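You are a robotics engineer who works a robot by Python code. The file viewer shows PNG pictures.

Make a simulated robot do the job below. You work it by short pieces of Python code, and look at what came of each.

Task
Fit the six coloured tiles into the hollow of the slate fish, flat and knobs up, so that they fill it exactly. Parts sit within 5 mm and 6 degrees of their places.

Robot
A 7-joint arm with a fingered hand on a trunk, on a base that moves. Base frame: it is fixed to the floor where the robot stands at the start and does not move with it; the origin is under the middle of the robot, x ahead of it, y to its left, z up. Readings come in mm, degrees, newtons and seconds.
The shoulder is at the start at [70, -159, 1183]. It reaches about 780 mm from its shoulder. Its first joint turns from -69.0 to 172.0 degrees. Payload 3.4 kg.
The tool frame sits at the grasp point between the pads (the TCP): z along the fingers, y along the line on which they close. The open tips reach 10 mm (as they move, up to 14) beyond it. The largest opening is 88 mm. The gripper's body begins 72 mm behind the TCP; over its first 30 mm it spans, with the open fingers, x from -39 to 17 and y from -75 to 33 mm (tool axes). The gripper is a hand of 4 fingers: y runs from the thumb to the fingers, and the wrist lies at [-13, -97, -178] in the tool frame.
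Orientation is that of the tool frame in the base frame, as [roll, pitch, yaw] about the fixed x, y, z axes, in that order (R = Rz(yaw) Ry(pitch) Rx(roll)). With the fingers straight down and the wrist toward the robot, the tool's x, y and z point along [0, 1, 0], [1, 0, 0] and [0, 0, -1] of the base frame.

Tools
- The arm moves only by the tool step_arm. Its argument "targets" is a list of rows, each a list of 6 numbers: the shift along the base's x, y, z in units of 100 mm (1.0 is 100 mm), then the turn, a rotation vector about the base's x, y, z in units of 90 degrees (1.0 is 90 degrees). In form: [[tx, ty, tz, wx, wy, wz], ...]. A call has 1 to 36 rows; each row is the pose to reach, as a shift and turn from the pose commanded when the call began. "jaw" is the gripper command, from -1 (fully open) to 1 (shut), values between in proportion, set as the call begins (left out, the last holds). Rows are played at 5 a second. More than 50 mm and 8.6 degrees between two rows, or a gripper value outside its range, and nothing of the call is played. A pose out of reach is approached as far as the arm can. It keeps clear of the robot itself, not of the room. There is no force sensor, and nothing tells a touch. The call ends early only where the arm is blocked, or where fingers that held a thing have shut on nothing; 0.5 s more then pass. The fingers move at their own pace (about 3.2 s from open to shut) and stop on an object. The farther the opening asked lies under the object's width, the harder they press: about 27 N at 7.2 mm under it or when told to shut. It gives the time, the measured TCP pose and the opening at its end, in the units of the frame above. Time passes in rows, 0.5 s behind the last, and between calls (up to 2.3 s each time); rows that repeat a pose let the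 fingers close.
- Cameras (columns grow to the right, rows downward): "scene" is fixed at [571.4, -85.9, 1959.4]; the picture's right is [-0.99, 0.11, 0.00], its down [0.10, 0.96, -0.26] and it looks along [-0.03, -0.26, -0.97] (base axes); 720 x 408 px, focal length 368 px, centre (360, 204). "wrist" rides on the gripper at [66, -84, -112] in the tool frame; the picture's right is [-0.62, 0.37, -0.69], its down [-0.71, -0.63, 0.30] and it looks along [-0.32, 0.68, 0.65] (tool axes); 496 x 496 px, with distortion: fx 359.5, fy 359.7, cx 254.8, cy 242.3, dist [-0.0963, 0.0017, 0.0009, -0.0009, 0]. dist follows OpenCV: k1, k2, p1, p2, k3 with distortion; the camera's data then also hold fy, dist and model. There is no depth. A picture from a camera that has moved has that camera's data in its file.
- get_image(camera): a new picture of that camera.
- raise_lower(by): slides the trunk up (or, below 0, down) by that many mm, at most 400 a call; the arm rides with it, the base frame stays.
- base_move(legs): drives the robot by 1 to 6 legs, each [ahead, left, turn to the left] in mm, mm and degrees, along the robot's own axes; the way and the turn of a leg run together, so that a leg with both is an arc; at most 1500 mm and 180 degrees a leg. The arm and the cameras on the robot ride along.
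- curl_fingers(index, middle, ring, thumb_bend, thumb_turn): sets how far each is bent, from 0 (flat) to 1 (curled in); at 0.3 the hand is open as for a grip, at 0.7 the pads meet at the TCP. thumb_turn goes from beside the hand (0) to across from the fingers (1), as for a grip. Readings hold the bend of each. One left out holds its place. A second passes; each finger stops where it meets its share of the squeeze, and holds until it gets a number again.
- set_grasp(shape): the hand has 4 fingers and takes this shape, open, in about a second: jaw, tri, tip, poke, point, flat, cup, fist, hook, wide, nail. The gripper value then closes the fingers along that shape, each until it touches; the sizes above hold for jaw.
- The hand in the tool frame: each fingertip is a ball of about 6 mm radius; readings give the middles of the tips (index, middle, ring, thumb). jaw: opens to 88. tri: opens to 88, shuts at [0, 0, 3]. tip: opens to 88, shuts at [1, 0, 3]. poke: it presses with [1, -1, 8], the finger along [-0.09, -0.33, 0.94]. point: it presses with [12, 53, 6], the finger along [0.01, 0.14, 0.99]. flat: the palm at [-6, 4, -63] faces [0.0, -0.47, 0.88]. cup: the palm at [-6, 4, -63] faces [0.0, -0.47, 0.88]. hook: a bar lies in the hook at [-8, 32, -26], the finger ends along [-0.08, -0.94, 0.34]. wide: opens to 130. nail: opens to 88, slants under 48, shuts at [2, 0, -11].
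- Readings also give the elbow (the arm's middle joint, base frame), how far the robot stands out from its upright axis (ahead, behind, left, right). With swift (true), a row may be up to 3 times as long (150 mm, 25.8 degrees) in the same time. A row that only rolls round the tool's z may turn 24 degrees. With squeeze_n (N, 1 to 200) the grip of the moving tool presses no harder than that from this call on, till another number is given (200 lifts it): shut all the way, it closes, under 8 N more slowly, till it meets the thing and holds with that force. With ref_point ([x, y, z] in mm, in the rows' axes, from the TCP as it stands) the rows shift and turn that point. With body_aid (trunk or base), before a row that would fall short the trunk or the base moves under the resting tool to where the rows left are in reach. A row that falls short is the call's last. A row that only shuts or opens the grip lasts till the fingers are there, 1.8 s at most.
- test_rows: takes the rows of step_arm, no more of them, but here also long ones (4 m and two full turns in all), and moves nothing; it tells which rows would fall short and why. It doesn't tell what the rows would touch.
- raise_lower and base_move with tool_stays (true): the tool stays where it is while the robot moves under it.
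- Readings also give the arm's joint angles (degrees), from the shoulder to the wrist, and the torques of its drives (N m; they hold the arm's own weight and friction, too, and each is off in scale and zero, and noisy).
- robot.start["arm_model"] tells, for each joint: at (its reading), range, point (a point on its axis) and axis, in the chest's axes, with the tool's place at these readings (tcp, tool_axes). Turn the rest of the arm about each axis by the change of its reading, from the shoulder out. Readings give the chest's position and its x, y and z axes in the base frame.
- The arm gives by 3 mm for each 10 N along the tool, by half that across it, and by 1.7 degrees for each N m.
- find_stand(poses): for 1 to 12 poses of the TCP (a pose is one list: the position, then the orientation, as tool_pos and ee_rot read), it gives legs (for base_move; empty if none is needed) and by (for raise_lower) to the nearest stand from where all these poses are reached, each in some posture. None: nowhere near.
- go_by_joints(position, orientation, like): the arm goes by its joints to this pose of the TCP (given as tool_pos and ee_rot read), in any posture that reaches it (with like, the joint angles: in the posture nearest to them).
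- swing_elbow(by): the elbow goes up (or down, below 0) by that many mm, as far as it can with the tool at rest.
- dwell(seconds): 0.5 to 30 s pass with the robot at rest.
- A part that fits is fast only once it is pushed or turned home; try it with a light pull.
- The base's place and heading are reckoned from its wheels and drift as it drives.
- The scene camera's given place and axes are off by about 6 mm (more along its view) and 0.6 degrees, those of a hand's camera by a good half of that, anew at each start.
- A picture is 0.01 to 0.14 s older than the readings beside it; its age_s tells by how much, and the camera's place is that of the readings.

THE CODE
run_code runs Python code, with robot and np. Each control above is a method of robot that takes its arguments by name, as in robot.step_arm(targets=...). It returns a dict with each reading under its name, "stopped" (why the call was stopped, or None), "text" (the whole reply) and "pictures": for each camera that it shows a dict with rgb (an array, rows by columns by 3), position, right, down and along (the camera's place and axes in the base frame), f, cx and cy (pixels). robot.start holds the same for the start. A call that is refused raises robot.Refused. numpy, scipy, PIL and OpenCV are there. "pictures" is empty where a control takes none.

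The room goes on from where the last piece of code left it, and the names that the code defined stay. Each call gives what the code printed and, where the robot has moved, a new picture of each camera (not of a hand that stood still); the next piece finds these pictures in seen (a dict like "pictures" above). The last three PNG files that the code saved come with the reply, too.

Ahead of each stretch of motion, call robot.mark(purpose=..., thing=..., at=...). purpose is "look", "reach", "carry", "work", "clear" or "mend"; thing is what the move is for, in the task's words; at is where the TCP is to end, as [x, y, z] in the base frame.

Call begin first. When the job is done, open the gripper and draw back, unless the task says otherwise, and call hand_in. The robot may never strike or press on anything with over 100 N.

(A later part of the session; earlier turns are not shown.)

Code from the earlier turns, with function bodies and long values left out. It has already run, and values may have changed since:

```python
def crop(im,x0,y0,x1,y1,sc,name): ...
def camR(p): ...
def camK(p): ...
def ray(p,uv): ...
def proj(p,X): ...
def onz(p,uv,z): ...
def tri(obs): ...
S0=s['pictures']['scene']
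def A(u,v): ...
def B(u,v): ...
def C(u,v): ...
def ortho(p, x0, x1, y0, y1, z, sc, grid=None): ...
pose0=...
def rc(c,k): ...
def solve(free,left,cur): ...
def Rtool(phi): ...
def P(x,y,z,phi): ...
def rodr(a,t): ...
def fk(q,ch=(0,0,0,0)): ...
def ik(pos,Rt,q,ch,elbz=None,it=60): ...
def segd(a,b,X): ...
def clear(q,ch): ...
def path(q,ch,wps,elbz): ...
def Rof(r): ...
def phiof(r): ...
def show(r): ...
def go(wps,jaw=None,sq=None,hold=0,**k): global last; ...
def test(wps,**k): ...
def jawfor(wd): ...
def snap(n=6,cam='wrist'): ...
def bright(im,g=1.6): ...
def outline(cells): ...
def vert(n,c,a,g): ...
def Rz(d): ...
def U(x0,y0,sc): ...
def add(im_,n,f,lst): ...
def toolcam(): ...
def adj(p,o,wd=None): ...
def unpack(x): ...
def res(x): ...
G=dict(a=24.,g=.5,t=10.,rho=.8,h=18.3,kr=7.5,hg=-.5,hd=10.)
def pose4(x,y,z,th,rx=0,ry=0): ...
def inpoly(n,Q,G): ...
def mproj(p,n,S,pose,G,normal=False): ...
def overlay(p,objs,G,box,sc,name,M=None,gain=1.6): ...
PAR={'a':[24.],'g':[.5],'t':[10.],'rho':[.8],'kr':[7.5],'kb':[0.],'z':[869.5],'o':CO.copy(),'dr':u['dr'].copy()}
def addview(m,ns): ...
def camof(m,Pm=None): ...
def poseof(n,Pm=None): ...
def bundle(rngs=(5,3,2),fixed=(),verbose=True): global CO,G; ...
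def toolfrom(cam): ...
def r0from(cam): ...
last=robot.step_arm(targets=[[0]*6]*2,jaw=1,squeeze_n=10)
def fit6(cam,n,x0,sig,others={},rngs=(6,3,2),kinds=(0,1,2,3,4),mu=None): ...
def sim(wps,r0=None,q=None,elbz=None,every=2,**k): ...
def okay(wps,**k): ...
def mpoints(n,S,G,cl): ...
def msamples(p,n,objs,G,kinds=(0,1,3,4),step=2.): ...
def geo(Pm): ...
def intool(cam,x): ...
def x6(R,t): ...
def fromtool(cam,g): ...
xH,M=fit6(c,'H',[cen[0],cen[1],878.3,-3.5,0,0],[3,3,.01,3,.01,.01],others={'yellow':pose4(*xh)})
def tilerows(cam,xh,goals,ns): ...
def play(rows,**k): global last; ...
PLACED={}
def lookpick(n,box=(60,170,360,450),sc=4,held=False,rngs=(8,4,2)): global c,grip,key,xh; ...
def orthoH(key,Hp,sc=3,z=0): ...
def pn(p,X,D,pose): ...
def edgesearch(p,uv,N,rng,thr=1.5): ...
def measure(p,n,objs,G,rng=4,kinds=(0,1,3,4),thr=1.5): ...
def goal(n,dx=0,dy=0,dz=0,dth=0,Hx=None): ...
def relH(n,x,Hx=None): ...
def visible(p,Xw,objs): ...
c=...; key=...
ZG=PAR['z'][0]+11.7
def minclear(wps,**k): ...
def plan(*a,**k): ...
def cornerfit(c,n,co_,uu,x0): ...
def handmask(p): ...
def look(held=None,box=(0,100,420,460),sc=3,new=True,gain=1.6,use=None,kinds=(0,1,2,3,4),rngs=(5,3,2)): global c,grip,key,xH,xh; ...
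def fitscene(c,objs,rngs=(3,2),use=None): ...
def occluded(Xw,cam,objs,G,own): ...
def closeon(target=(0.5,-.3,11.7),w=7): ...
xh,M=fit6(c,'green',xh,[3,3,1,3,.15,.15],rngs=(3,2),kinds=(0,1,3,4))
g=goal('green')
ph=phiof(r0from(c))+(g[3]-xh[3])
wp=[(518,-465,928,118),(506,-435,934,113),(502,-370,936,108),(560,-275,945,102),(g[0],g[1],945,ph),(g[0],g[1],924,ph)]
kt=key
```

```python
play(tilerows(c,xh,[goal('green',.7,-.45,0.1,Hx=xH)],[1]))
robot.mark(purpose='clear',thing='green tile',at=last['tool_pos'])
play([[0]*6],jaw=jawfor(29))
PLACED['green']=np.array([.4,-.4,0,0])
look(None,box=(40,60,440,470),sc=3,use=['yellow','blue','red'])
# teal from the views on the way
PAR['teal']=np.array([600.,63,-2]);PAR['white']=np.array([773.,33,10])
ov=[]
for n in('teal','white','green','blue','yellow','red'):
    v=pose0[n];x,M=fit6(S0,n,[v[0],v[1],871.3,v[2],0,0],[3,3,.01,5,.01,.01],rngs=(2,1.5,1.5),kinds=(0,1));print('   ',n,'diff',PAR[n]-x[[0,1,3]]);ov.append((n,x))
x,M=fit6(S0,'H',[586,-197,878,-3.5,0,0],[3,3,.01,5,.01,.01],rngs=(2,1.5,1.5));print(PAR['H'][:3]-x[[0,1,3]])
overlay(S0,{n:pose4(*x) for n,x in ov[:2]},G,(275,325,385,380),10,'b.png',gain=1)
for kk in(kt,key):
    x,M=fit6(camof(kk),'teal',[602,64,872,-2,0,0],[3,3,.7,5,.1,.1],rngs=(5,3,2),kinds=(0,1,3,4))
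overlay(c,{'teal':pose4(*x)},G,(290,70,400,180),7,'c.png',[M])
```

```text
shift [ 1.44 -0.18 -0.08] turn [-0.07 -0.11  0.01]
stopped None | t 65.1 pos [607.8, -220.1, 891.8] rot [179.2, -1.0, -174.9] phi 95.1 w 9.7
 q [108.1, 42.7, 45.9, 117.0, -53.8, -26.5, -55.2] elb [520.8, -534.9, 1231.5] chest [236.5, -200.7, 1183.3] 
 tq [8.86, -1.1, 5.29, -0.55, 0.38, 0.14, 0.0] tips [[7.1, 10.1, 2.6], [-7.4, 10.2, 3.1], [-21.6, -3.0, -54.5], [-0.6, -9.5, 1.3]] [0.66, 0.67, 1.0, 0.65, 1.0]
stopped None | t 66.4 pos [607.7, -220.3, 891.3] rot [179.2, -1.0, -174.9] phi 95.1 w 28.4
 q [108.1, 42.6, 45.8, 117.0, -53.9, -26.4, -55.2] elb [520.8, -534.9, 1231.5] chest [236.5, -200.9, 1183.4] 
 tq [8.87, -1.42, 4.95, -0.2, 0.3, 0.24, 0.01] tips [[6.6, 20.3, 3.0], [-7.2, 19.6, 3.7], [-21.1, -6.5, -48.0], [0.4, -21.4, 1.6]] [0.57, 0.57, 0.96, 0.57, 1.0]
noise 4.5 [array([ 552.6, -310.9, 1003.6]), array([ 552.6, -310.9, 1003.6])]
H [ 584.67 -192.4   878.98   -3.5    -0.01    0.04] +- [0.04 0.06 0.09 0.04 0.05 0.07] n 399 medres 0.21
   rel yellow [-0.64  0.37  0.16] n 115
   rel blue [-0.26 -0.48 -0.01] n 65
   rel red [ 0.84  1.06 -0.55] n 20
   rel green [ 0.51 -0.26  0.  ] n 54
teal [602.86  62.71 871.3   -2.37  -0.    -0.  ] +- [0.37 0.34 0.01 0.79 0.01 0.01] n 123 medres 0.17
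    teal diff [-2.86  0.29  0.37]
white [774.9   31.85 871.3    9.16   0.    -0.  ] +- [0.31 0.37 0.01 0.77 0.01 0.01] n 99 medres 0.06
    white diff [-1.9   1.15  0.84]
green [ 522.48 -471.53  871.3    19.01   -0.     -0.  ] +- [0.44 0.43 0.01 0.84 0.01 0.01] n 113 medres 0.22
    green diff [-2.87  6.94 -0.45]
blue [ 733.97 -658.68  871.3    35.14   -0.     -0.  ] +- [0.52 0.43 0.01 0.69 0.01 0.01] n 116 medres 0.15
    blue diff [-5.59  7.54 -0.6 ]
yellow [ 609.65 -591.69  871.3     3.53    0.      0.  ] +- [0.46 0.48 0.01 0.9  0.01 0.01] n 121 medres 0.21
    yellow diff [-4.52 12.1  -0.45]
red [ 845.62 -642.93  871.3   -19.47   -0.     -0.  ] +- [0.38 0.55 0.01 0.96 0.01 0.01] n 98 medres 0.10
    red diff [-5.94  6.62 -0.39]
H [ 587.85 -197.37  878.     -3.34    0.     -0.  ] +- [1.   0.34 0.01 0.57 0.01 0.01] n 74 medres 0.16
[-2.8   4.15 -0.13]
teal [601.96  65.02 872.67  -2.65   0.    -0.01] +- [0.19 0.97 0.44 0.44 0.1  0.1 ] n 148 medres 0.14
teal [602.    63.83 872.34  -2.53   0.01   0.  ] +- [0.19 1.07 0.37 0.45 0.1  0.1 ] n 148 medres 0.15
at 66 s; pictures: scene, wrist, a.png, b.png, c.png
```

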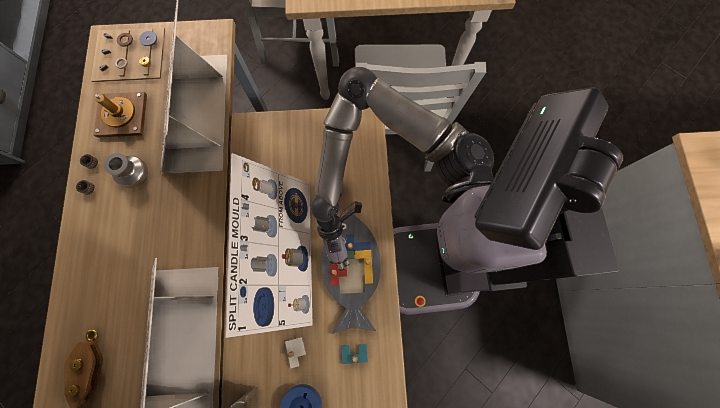

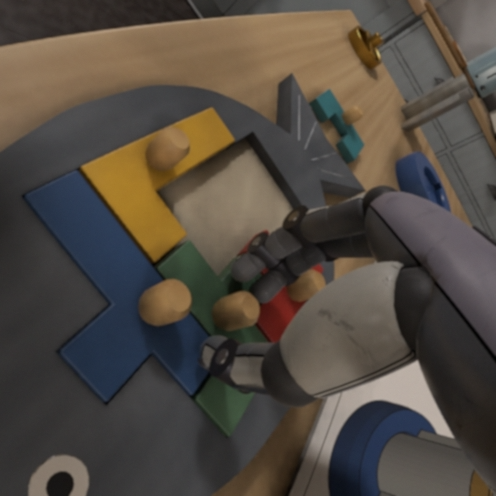

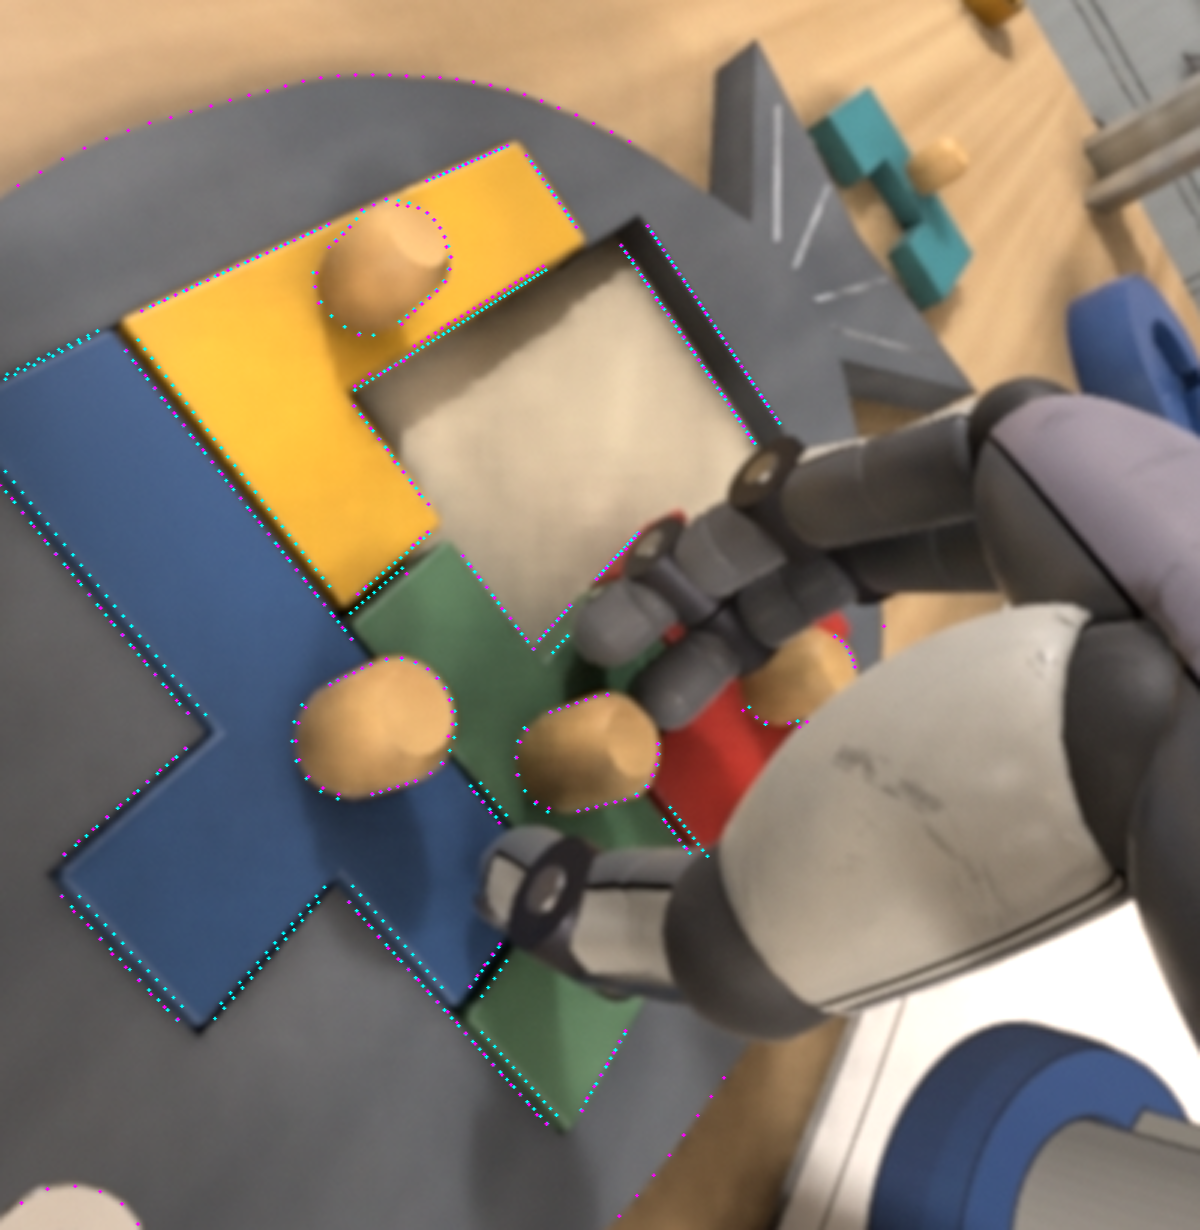

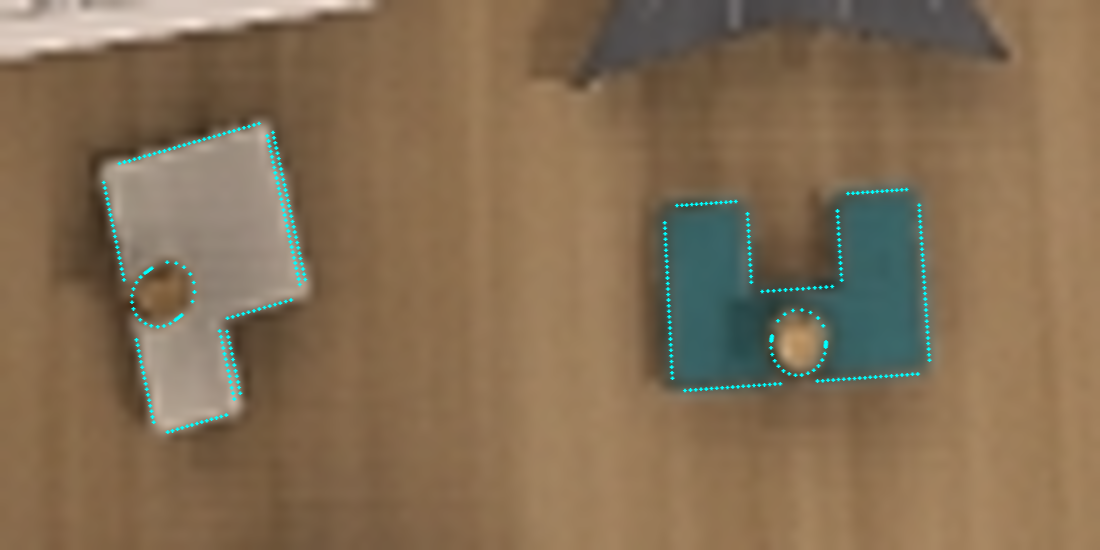

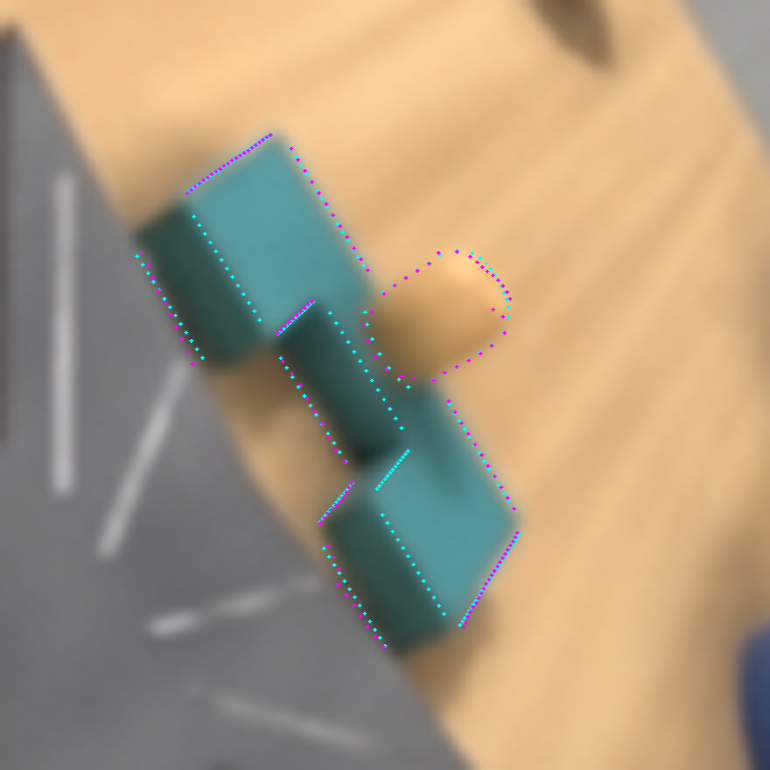

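```python
PLACED['green']=np.array([.5,-.3,0,0]);PLACED['blue']=np.array([-.22,-.44,0,.1]);PLACED['yellow']=np.array([-.63,.4,0,.1])
PAR['teal']=b=np.array([602,64.3,-2.5]);PAR['white']=np.array([773.,33,9])
wp=[(607,-219,935,95),(603,-120,940,93),(b[0],b[1],928,90),(b[0],b[1],ZG+3,90)]
if minclear(wp,v=38)>30 and okay(wp,v=38,r0=r0from(c),blend=.45):
    robot.mark(purpose='reach',thing='teal tile',at=[b[0],b[1],ZG])
    X=plan(wp,v=38,blend=.45)[1];print(X[:3],X[-3:])
    go(wp,r0=r0from(c),v=38,blend=.45,jaw=jawfor(33))
    lookpick('teal')
```

```text
clear [61.89 83.06] [0 0] margin 7.284947825607471
11 every row is in reach
[[ 607.45 -219.62  906.17   95.05]
 [ 606.6  -207.75  931.93   94.78]
 [ 605.07 -171.19  937.4    94.03]] [[602.07  51.29 925.91  90.21]
 [602.    63.99 900.88  90.01]
 [602.    64.3  885.99  90.  ]]
stopped None | t 69.8 pos [604.6, 63.9, 884.9] rot [-179.9, 0.4, -179.9] phi 90.1 w 32.4
 q [107.1, -16.0, 49.7, 83.9, -46.6, -13.3, -20.9] elb [564.5, -259.8, 1240.1] chest [236.8, -199.6, 1182.0] 
 tq [10.41, 2.9, 4.64, -2.1, 0.18, 0.54, 0.11] tips [[6.9, 21.9, 3.7], [-7.3, 22.7, 3.2], [-21.0, -5.7, -45.3], [-0.7, -23.2, 2.0]] [0.55, 0.55, 0.95, 0.55, 1.0]
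noise 1.32 [array([537.3, -20.7, 996.4]), array([537.3, -20.7, 996.4])]
teal [601.14  65.19 871.83  -2.48   0.03  -0.04] +- [0.1  0.13 0.22 0.15 0.14 0.14] n 172 medres 0.23
knob base in tool [ 2.54  1.06 13.55]
at 70 s; pictures: scene, wrist, a.png
```

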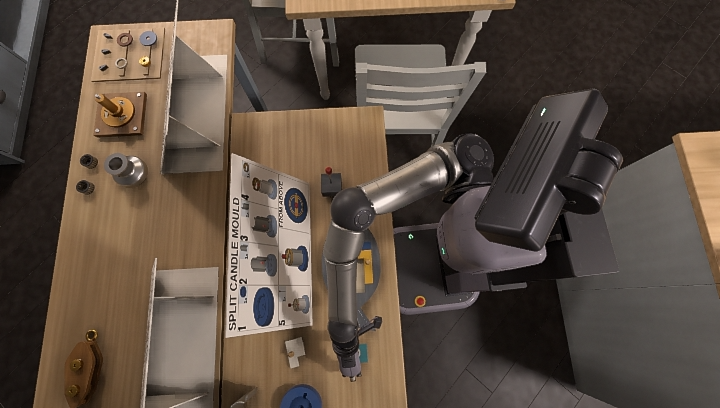

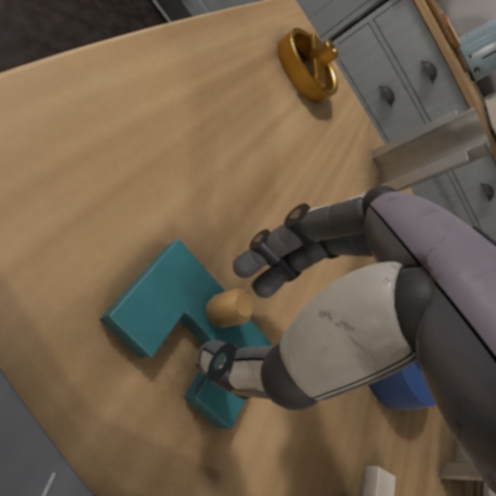

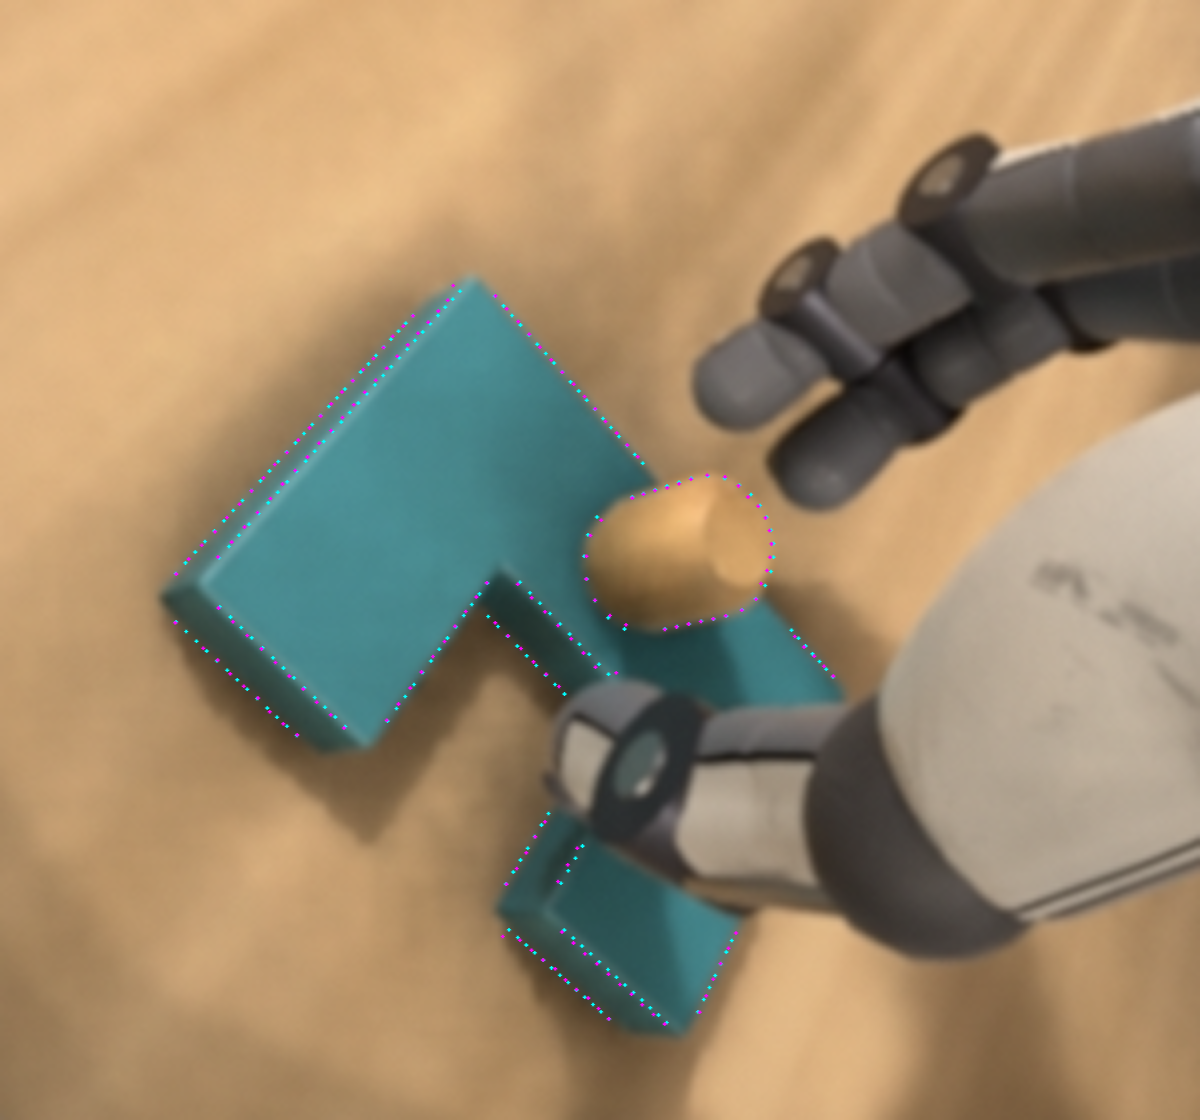

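```python
kw_=key
closeon((0.3,.3,11.7))
lookpick('teal',held=True,rngs=(5,3,2))
```

```text
shift [-2.23  0.76 -1.86]
stopped None | t 70.8 pos [600.7, 64.6, 882.3] rot [-179.9, 0.4, 180.0] phi 90.0 w 11.8
 q [107.5, -16.5, 49.1, 84.5, -46.5, -12.4, -20.3] elb [562.1, -256.9, 1244.2] chest [236.8, -199.5, 1182.0] 
 tq [9.79, 1.93, 4.3, -1.93, 0.2, 0.38, 0.04] tips [[6.3, 9.4, 2.2], [-7.0, 10.5, 3.8], [-21.6, -6.5, -47.9], [0.3, -11.7, 1.8]] [0.67, 0.67, 0.96, 0.63, 1.0]
noise 1.99 [array([534.2, -20.9, 994.7]), array([534.2, -20.9, 994.7])]
teal [600.83  64.28 872.73  -4.04  -0.03  -0.44] +- [0.11 0.13 0.21 0.19 0.44 0.3 ] n 164 medres 0.25
knob base in tool [-0.02 -0.11 11.41]
at 71 s; pictures: scene, wrist, a.png
```

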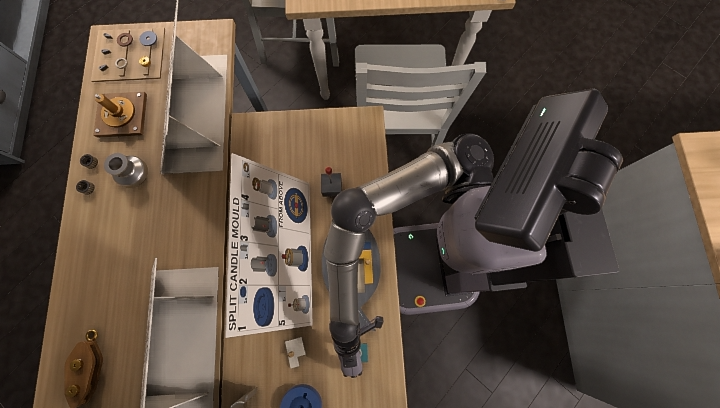

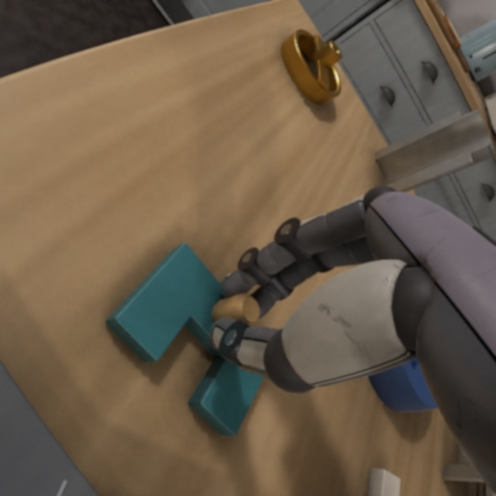

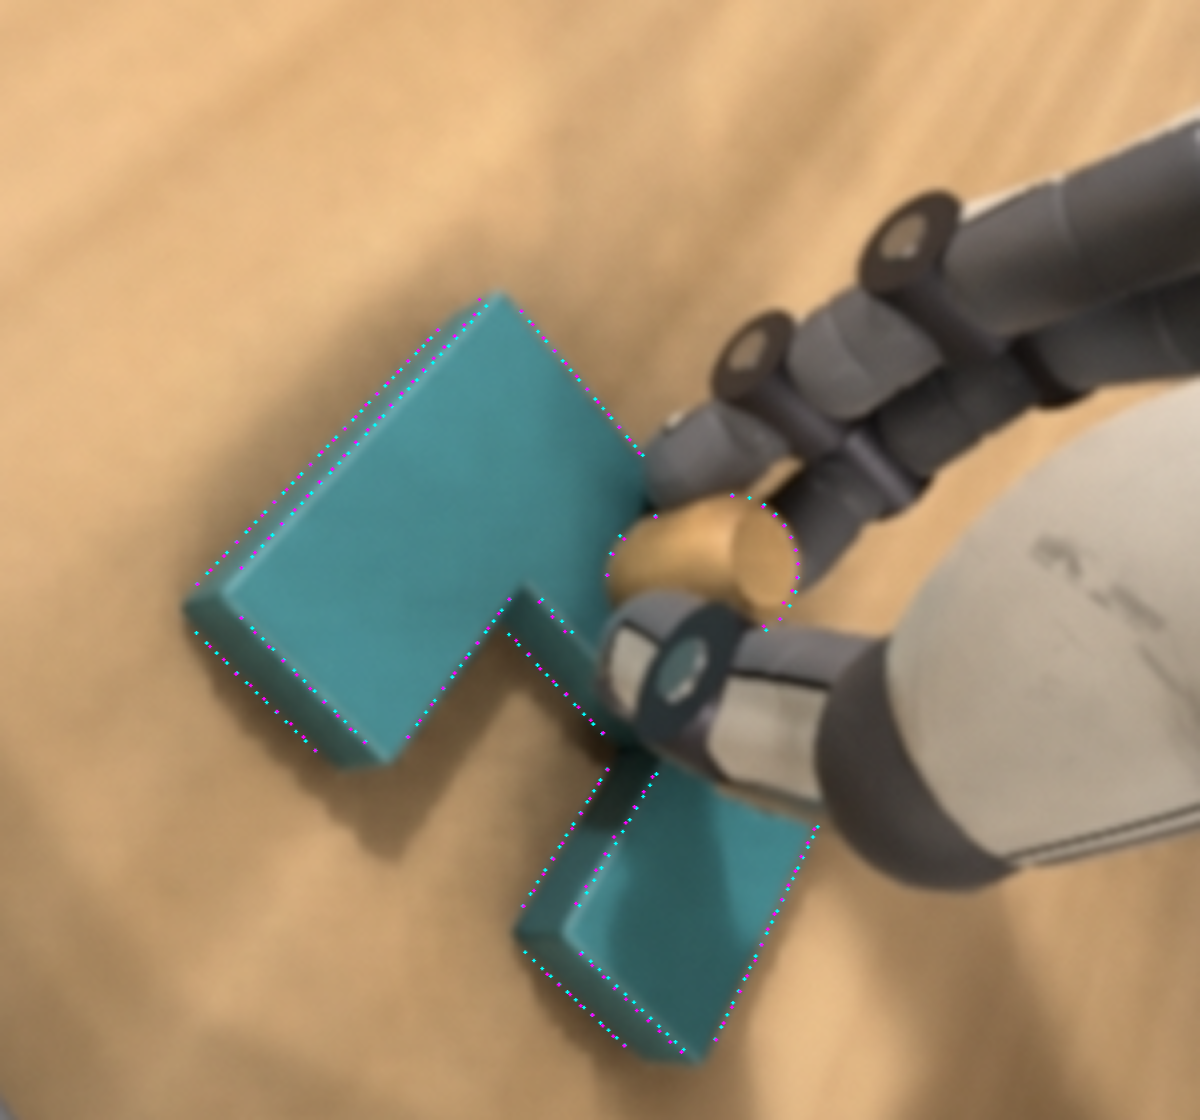

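```python
PAR['H']=np.array([584.4,-192.8,-3.48,878.7])
g=goal('teal',0,.5);ph=phiof(r0from(c))+(g[3]-xh[3]);print(g,ph)
wp=[(601,63,925,90),(g[0],g[1],928,ph),(g[0],g[1],909,ph)]
if okay(wp,v=32,r0=r0from(c),blend=.5):
    robot.mark(purpose='carry',thing='teal tile',at=[g[0],g[1],892])
    go(wp,r0=r0from(c),v=32,blend=.5)
    look('teal',box=(20,190,340,496),sc=4)
```

```text
[ 588.81 -120.33  880.7    -3.48    0.      0.  ] 90.55017235864733
9 every row is in reach
stopped None | t 73.9 pos [588.7, -120.5, 910.5] rot [-179.7, -0.1, -179.5] phi 90.5 w 10.4
 q [119.3, 15.5, 40.7, 118.6, -52.0, -7.1, -30.3] elb [557.6, -413.7, 1296.2] chest [238.2, -199.8, 1183.4] 
 tq [9.24, -0.09, 4.56, -1.4, 0.24, 0.31, 0.07] tips [[6.5, 7.9, 3.0], [-7.8, 10.4, 2.8], [-20.7, -3.2, -55.0], [0.6, -10.8, 2.1]] [0.68, 0.67, 1.0, 0.64, 1.0]
noise 1.46 [array([ 523.7, -203.9, 1022.6]), array([ 523.7, -203.9, 1022.6])]
H [ 584.84 -192.41  879.48   -3.57   -0.05   -0.06] +- [0.07 0.07 0.19 0.07 0.15 0.1 ] n 168 medres 0.24
teal [ 589.37 -118.64  899.35   -7.55   -2.19   -0.5 ] +- [0.1  0.11 0.19 0.19 0.44 0.28] n 147 medres 0.14
   HELD rel [-0.06  1.79 17.94 -3.97 -2.11 -0.57] in tool [-0.66  0.24 11.63]
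   rel yellow [-0.63  0.39  0.35] n 52
numpy/_core/fromnumeric.py:3860: RuntimeWarning: Mean of empty slice.
  return _methods._mean(a, axis=axis, dtype=dtype,
numpy/_core/_methods.py:144: RuntimeWarning: invalid value encountered in scalar divide
  ret = ret.dtype.type(ret / rcount)
   rel blue [-0.22 -0.44  0.1 ] n 0
   rel red [ 0.73  0.86 -0.1 ] n 45
   rel green [ 0.57 -0.41 -0.04] n 6
at 74 s; pictures: scene, wrist, a.png
```

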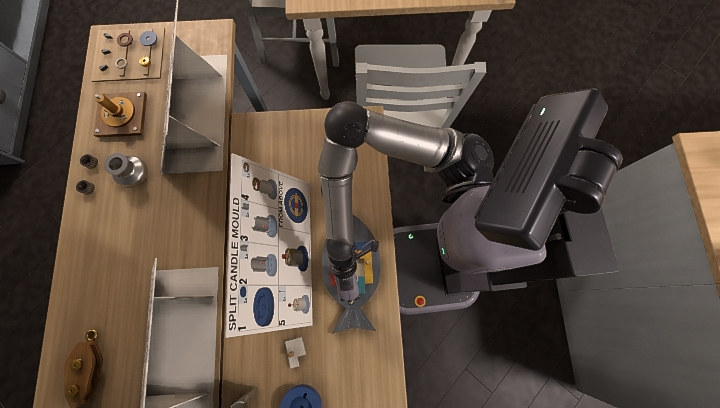

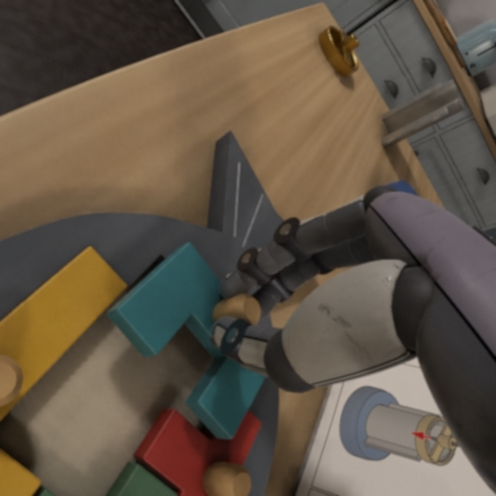

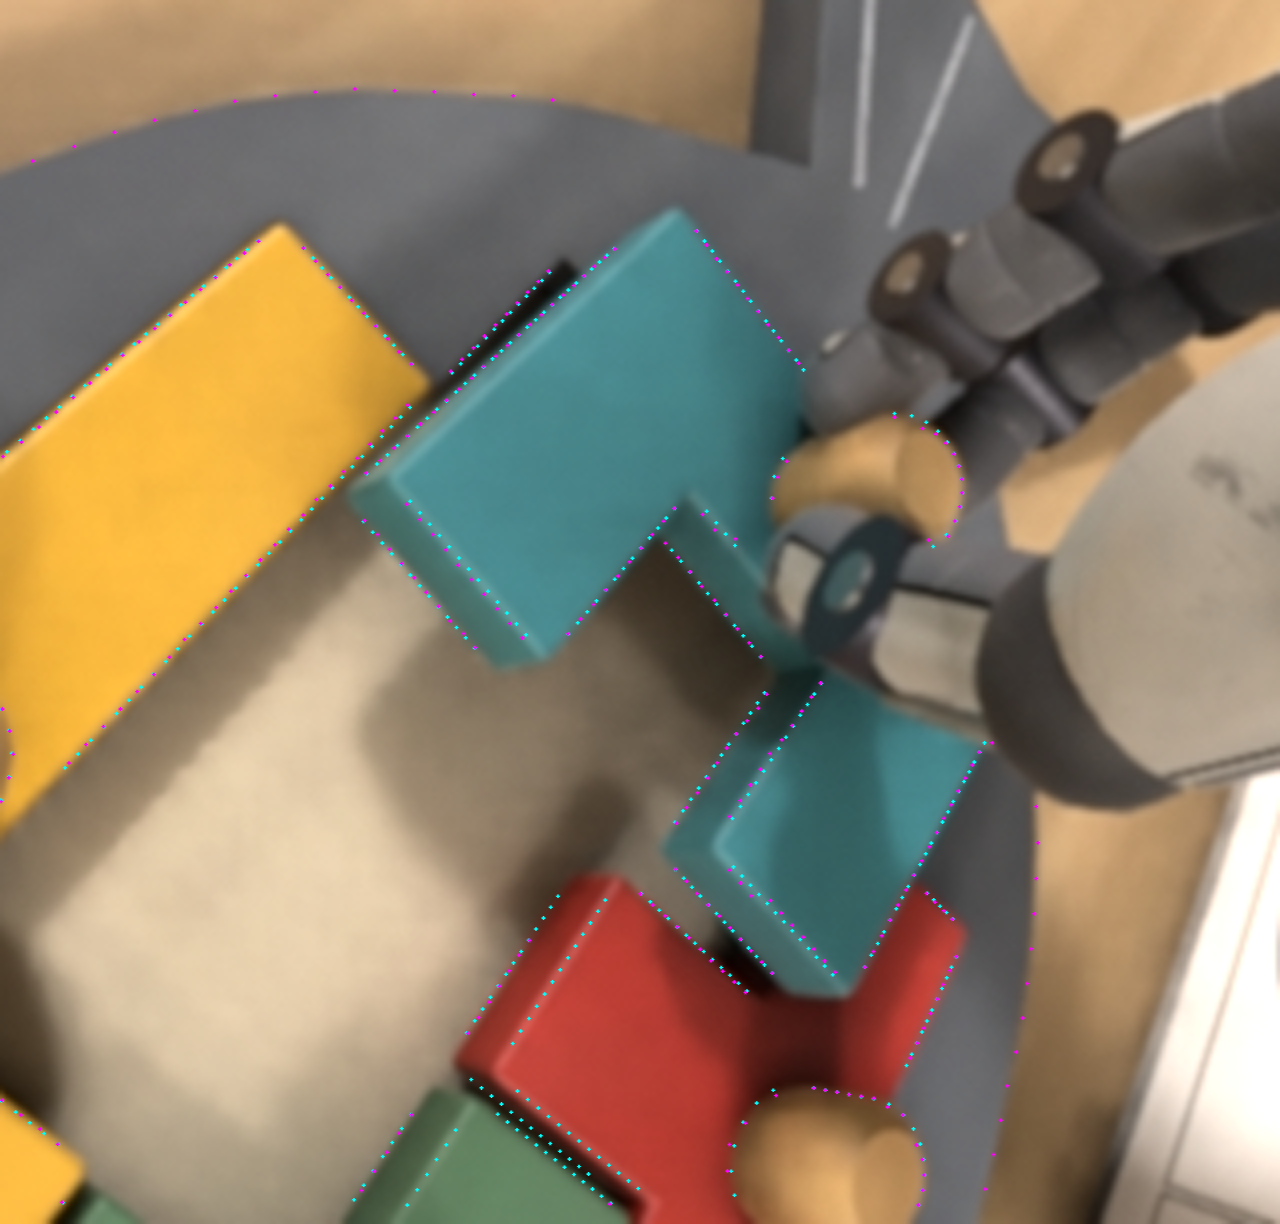

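```python
import warnings;warnings.filterwarnings('ignore')
play(tilerows(c,xh,[goal('teal',0,.6,11.8,Hx=xH)],[3]))
look('teal',box=(20,190,340,496),sc=4)
```

```text
shift [ 0.13 -1.67 -6.15] turn [2.12 0.52 3.98]
stopped None | t 75.0 pos [588.2, -121.5, 902.4] rot [178.1, -0.7, -175.5] phi 94.5 w 10.4
 q [112.1, 21.7, 45.7, 116.5, -54.6, -13.2, -36.9] elb [560.8, -441.5, 1266.5] chest [238.4, -200.2, 1183.5] 
 tq [9.5, 0.49, 5.3, -0.99, 0.19, 0.28, -0.03] tips [[6.5, 7.9, 3.0], [-7.8, 10.4, 2.8], [-20.7, -3.2, -55.0], [0.6, -10.8, 2.1]] [0.68, 0.67, 1.0, 0.64, 1.0]
noise 3.51 [array([ 531.6, -214.9, 1011.4]), array([ 531.6, -214.9, 1011.4])]
H [ 584.37 -192.65  877.86   -3.46   -0.17    0.11] +- [0.05 0.07 0.17 0.06 0.14 0.09] n 192 medres 0.22
teal [ 589.09 -120.76  890.24   -3.46   -0.38    0.1 ] +- [0.1  0.17 0.19 0.23 0.43 0.3 ] n 137 medres 0.17
   HELD rel [ 0.35 -0.09 10.6   0.   -0.21 -0.02] in tool [-0.72  0.37 11.83]
   rel yellow [-0.56  0.48  0.27] n 88
   rel blue [-0.22 -0.44  0.1 ] n 0
   rel red [0.77 0.8  0.17] n 41
   rel green [ 0.46 -0.36 -0.27] n 19
at 75 s; pictures: scene, wrist, a.png
```

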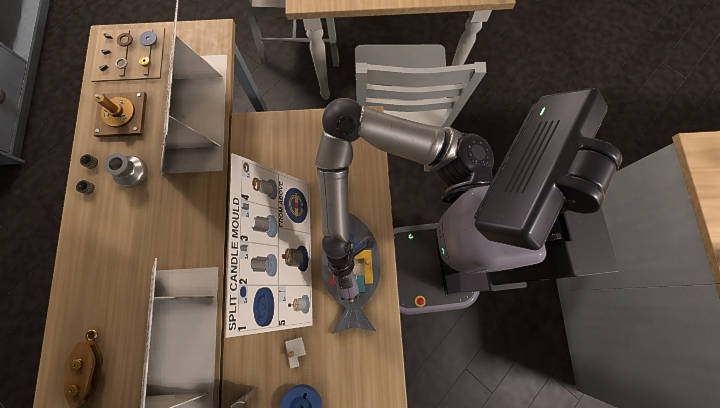

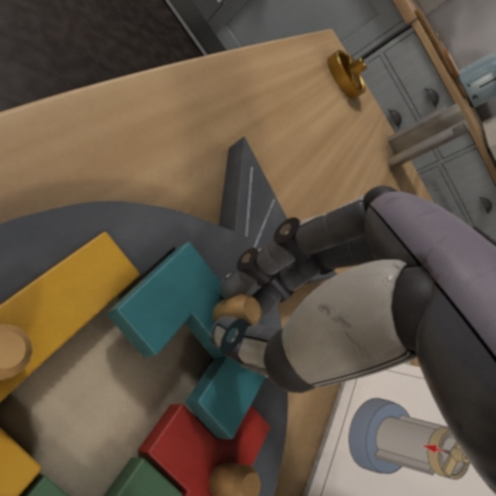

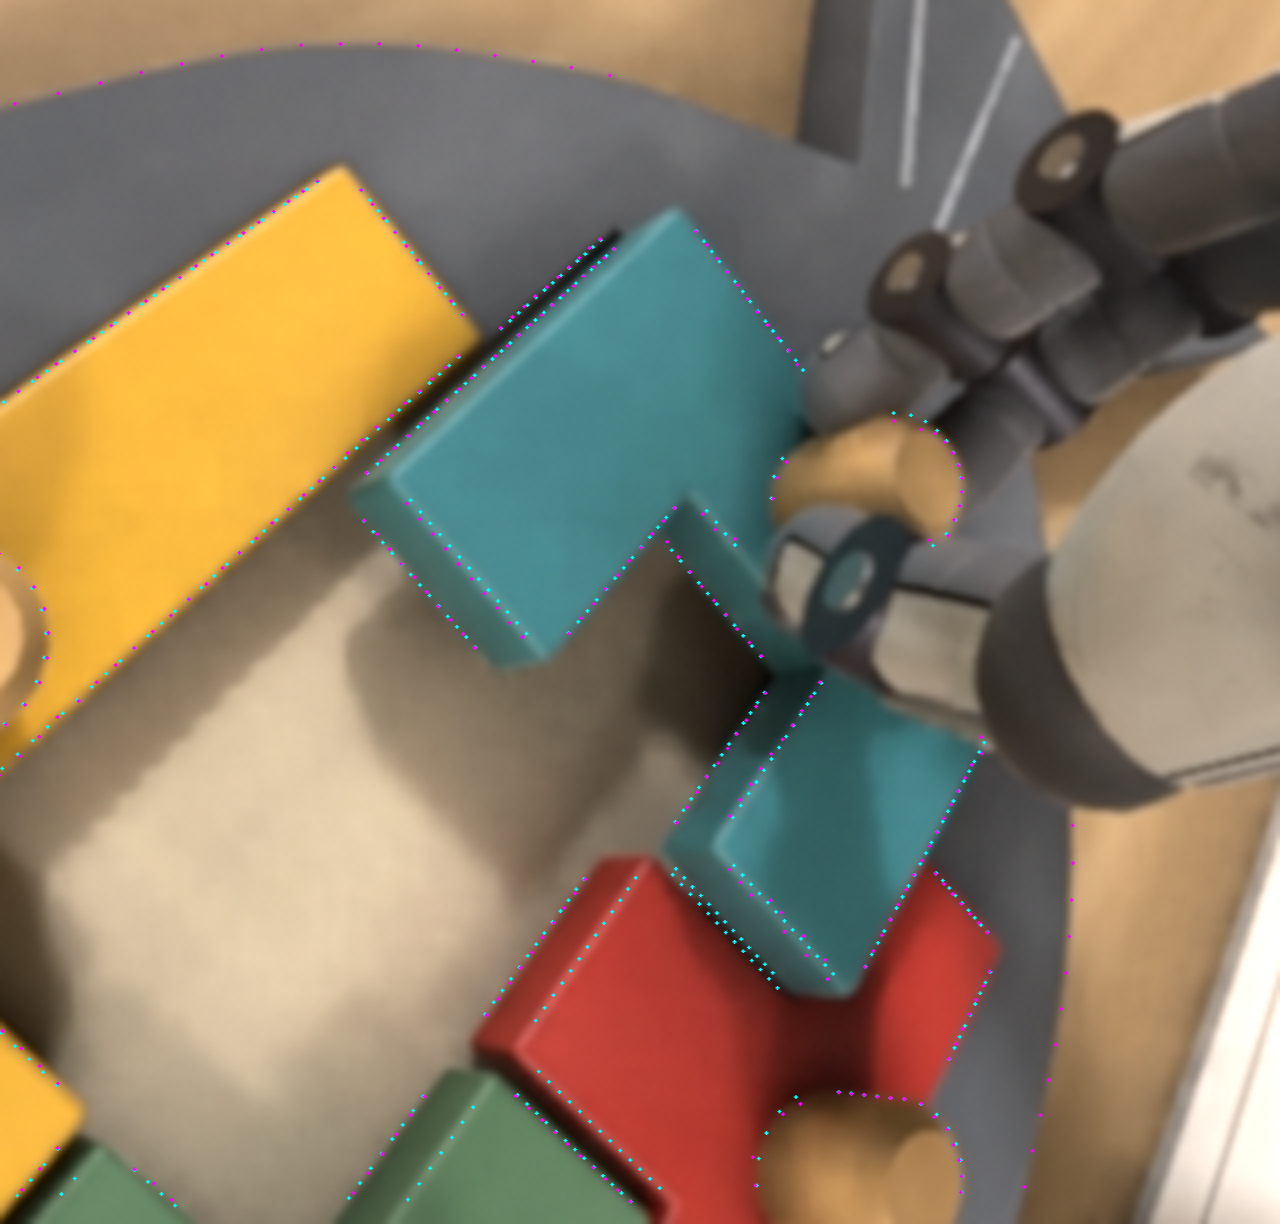

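```python
play(tilerows(c,xh,[goal('teal',0.1,.5,10.4,Hx=xH),goal('teal',0.05,.4,4,Hx=xH)],[1,3]))
look('teal',box=(20,190,340,496),sc=4)
```

```text
shift [-0.28  0.45 -6.6 ] turn [ 0.21  0.01 -0.  ]
stopped None | t 76.3 pos [587.7, -121.8, 895.4] rot [178.1, -0.7, -175.5] phi 94.5 w 10.6
 q [111.2, 21.3, 45.2, 116.0, -55.0, -12.5, -37.2] elb [562.7, -441.7, 1261.2] chest [238.0, -199.9, 1183.4] 
 tq [9.75, 0.73, 4.49, -0.34, 0.15, 0.54, 0.01] tips [[6.5, 7.9, 3.0], [-7.8, 10.4, 2.8], [-20.7, -3.2, -55.0], [-0.7, -10.8, 1.2]] [0.69, 0.67, 1.0, 0.64, 1.0]
noise 1.31 [array([ 531.5, -215. , 1006.3]), array([ 531.5, -215. , 1006.3])]
H [ 584.69 -193.04  879.63   -3.62   -0.2     0.06] +- [0.05 0.08 0.17 0.06 0.14 0.09] n 195 medres 0.29
teal [ 589.62 -120.82  885.09   -1.65   -1.92    0.23] +- [0.14 0.17 0.2  0.27 0.44 0.31] n 148 medres 0.27
   HELD rel [ 0.37  0.26  3.71  1.97 -1.72  0.05] in tool [-1.04  0.47 11.96]
   rel yellow [-0.54  0.49  0.35] n 90
   rel blue [-0.22 -0.44  0.1 ] n 0
   rel red [0.83 0.56 0.35] n 51
   rel green [ 0.47 -0.26 -0.29] n 16
at 76 s; pictures: scene, wrist, a.png
```

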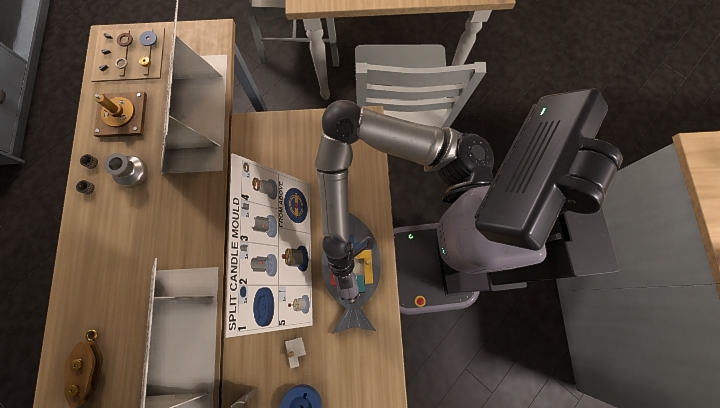

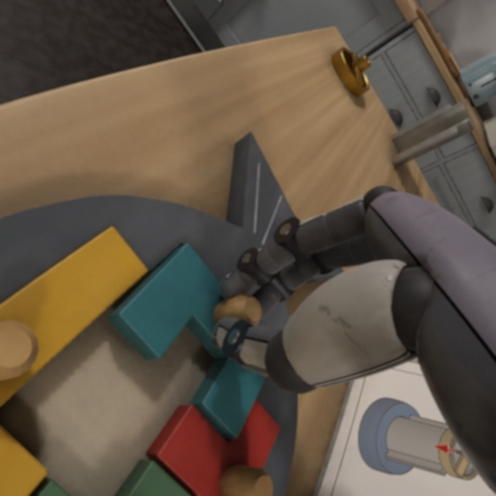

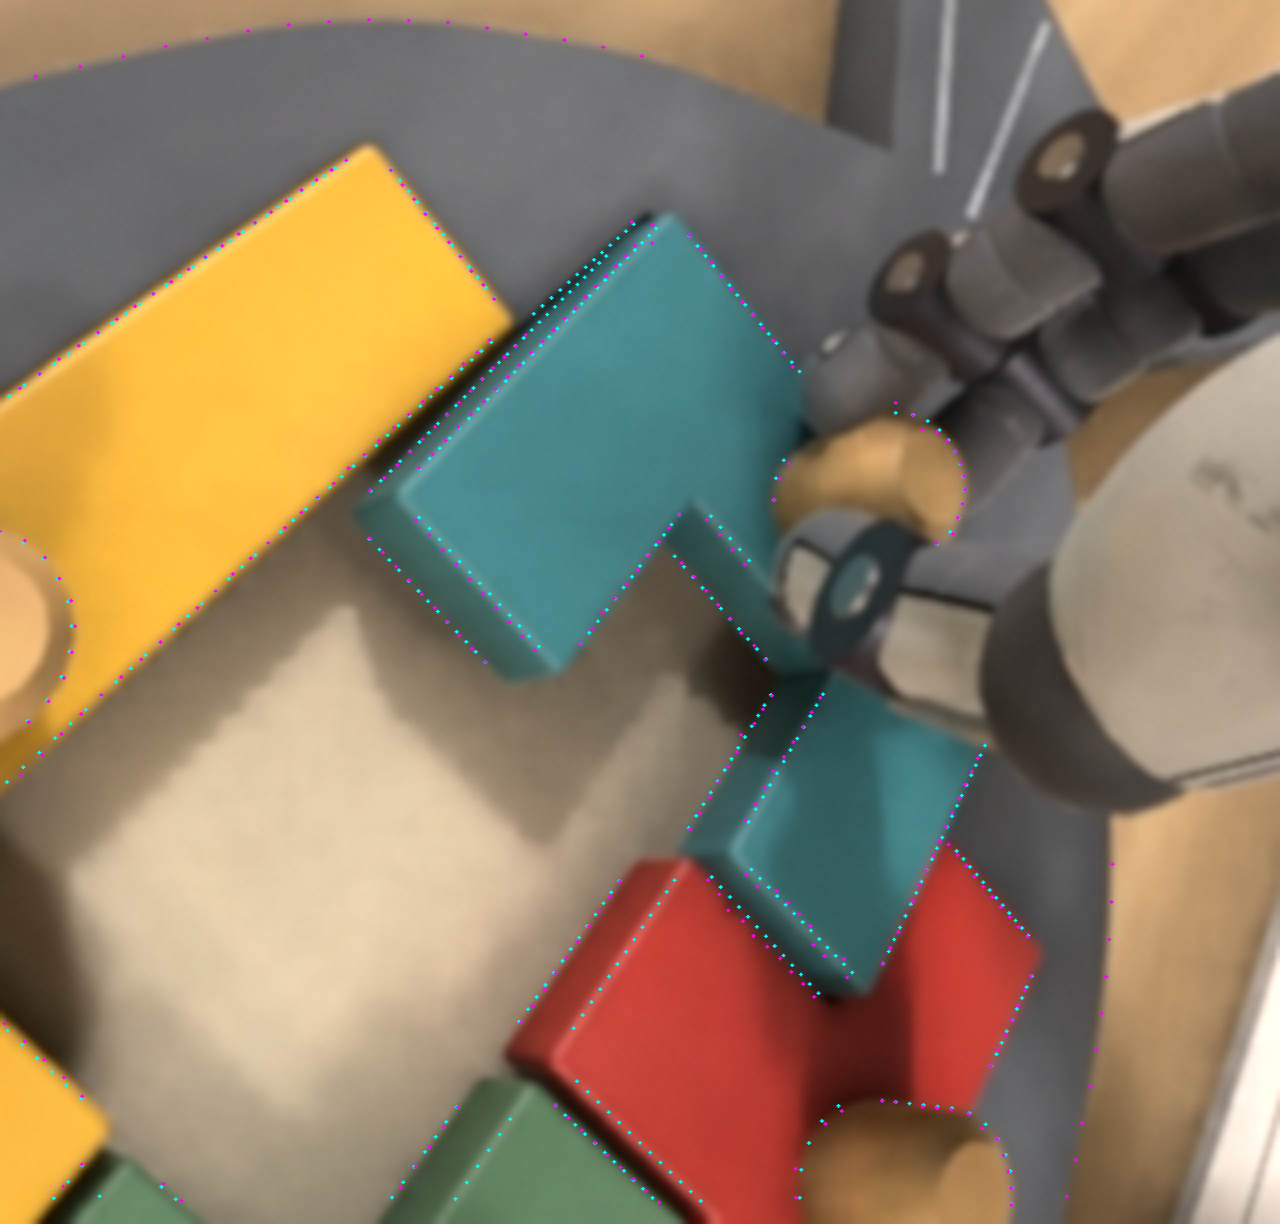

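```python
play(tilerows(c,xh,[goal('teal',0.0,.6,0.3,0.1,Hx=xH)],[2]))
look('teal',box=(20,190,340,496),sc=4)
```

```text
shift [-0.43  0.02 -3.45] turn [ 1.71 -0.2  -1.87]
stopped None | t 77.3 pos [589.1, -121.3, 893.0] rot [176.2, -0.1, -177.4] phi 92.6 w 10.0
 q [111.5, 21.3, 43.2, 117.2, -55.6, -7.9, -36.1] elb [564.4, -439.3, 1260.9] chest [238.1, -199.9, 1183.4] 
 tq [10.11, -0.16, 4.57, -0.12, 0.24, 0.51, 0.07] tips [[6.5, 7.9, 3.0], [-7.8, 10.4, 2.8], [-20.7, -3.2, -55.0], [-1.5, -11.0, 2.4]] [0.69, 0.67, 1.0, 0.65, 1.0]
noise 11.02 [array([ 526.8, -216.5,  999.1]), array([ 526.8, -216.5,  999.1])]
H [ 583.89 -193.23  879.49   -3.68   -0.28    0.07] +- [0.05 0.08 0.17 0.06 0.13 0.08] n 178 medres 0.25
teal [ 589.16 -120.36  881.5    -3.01    0.89   -0.4 ] +- [0.21 0.21 0.27 0.32 0.54 0.4 ] n 128 medres 0.44
   HELD rel [ 0.58  0.95  0.37  0.68  1.2  -0.39] in tool [-1.03  0.38 12.11]
   rel yellow [-0.56  0.46  0.28] n 86
   rel blue [-0.22 -0.44  0.1 ] n 0
   rel red [0.8  0.74 0.31] n 51
   rel green [ 0.65 -0.25  0.09] n 11
at 77 s; pictures: scene, wrist, a.png
```

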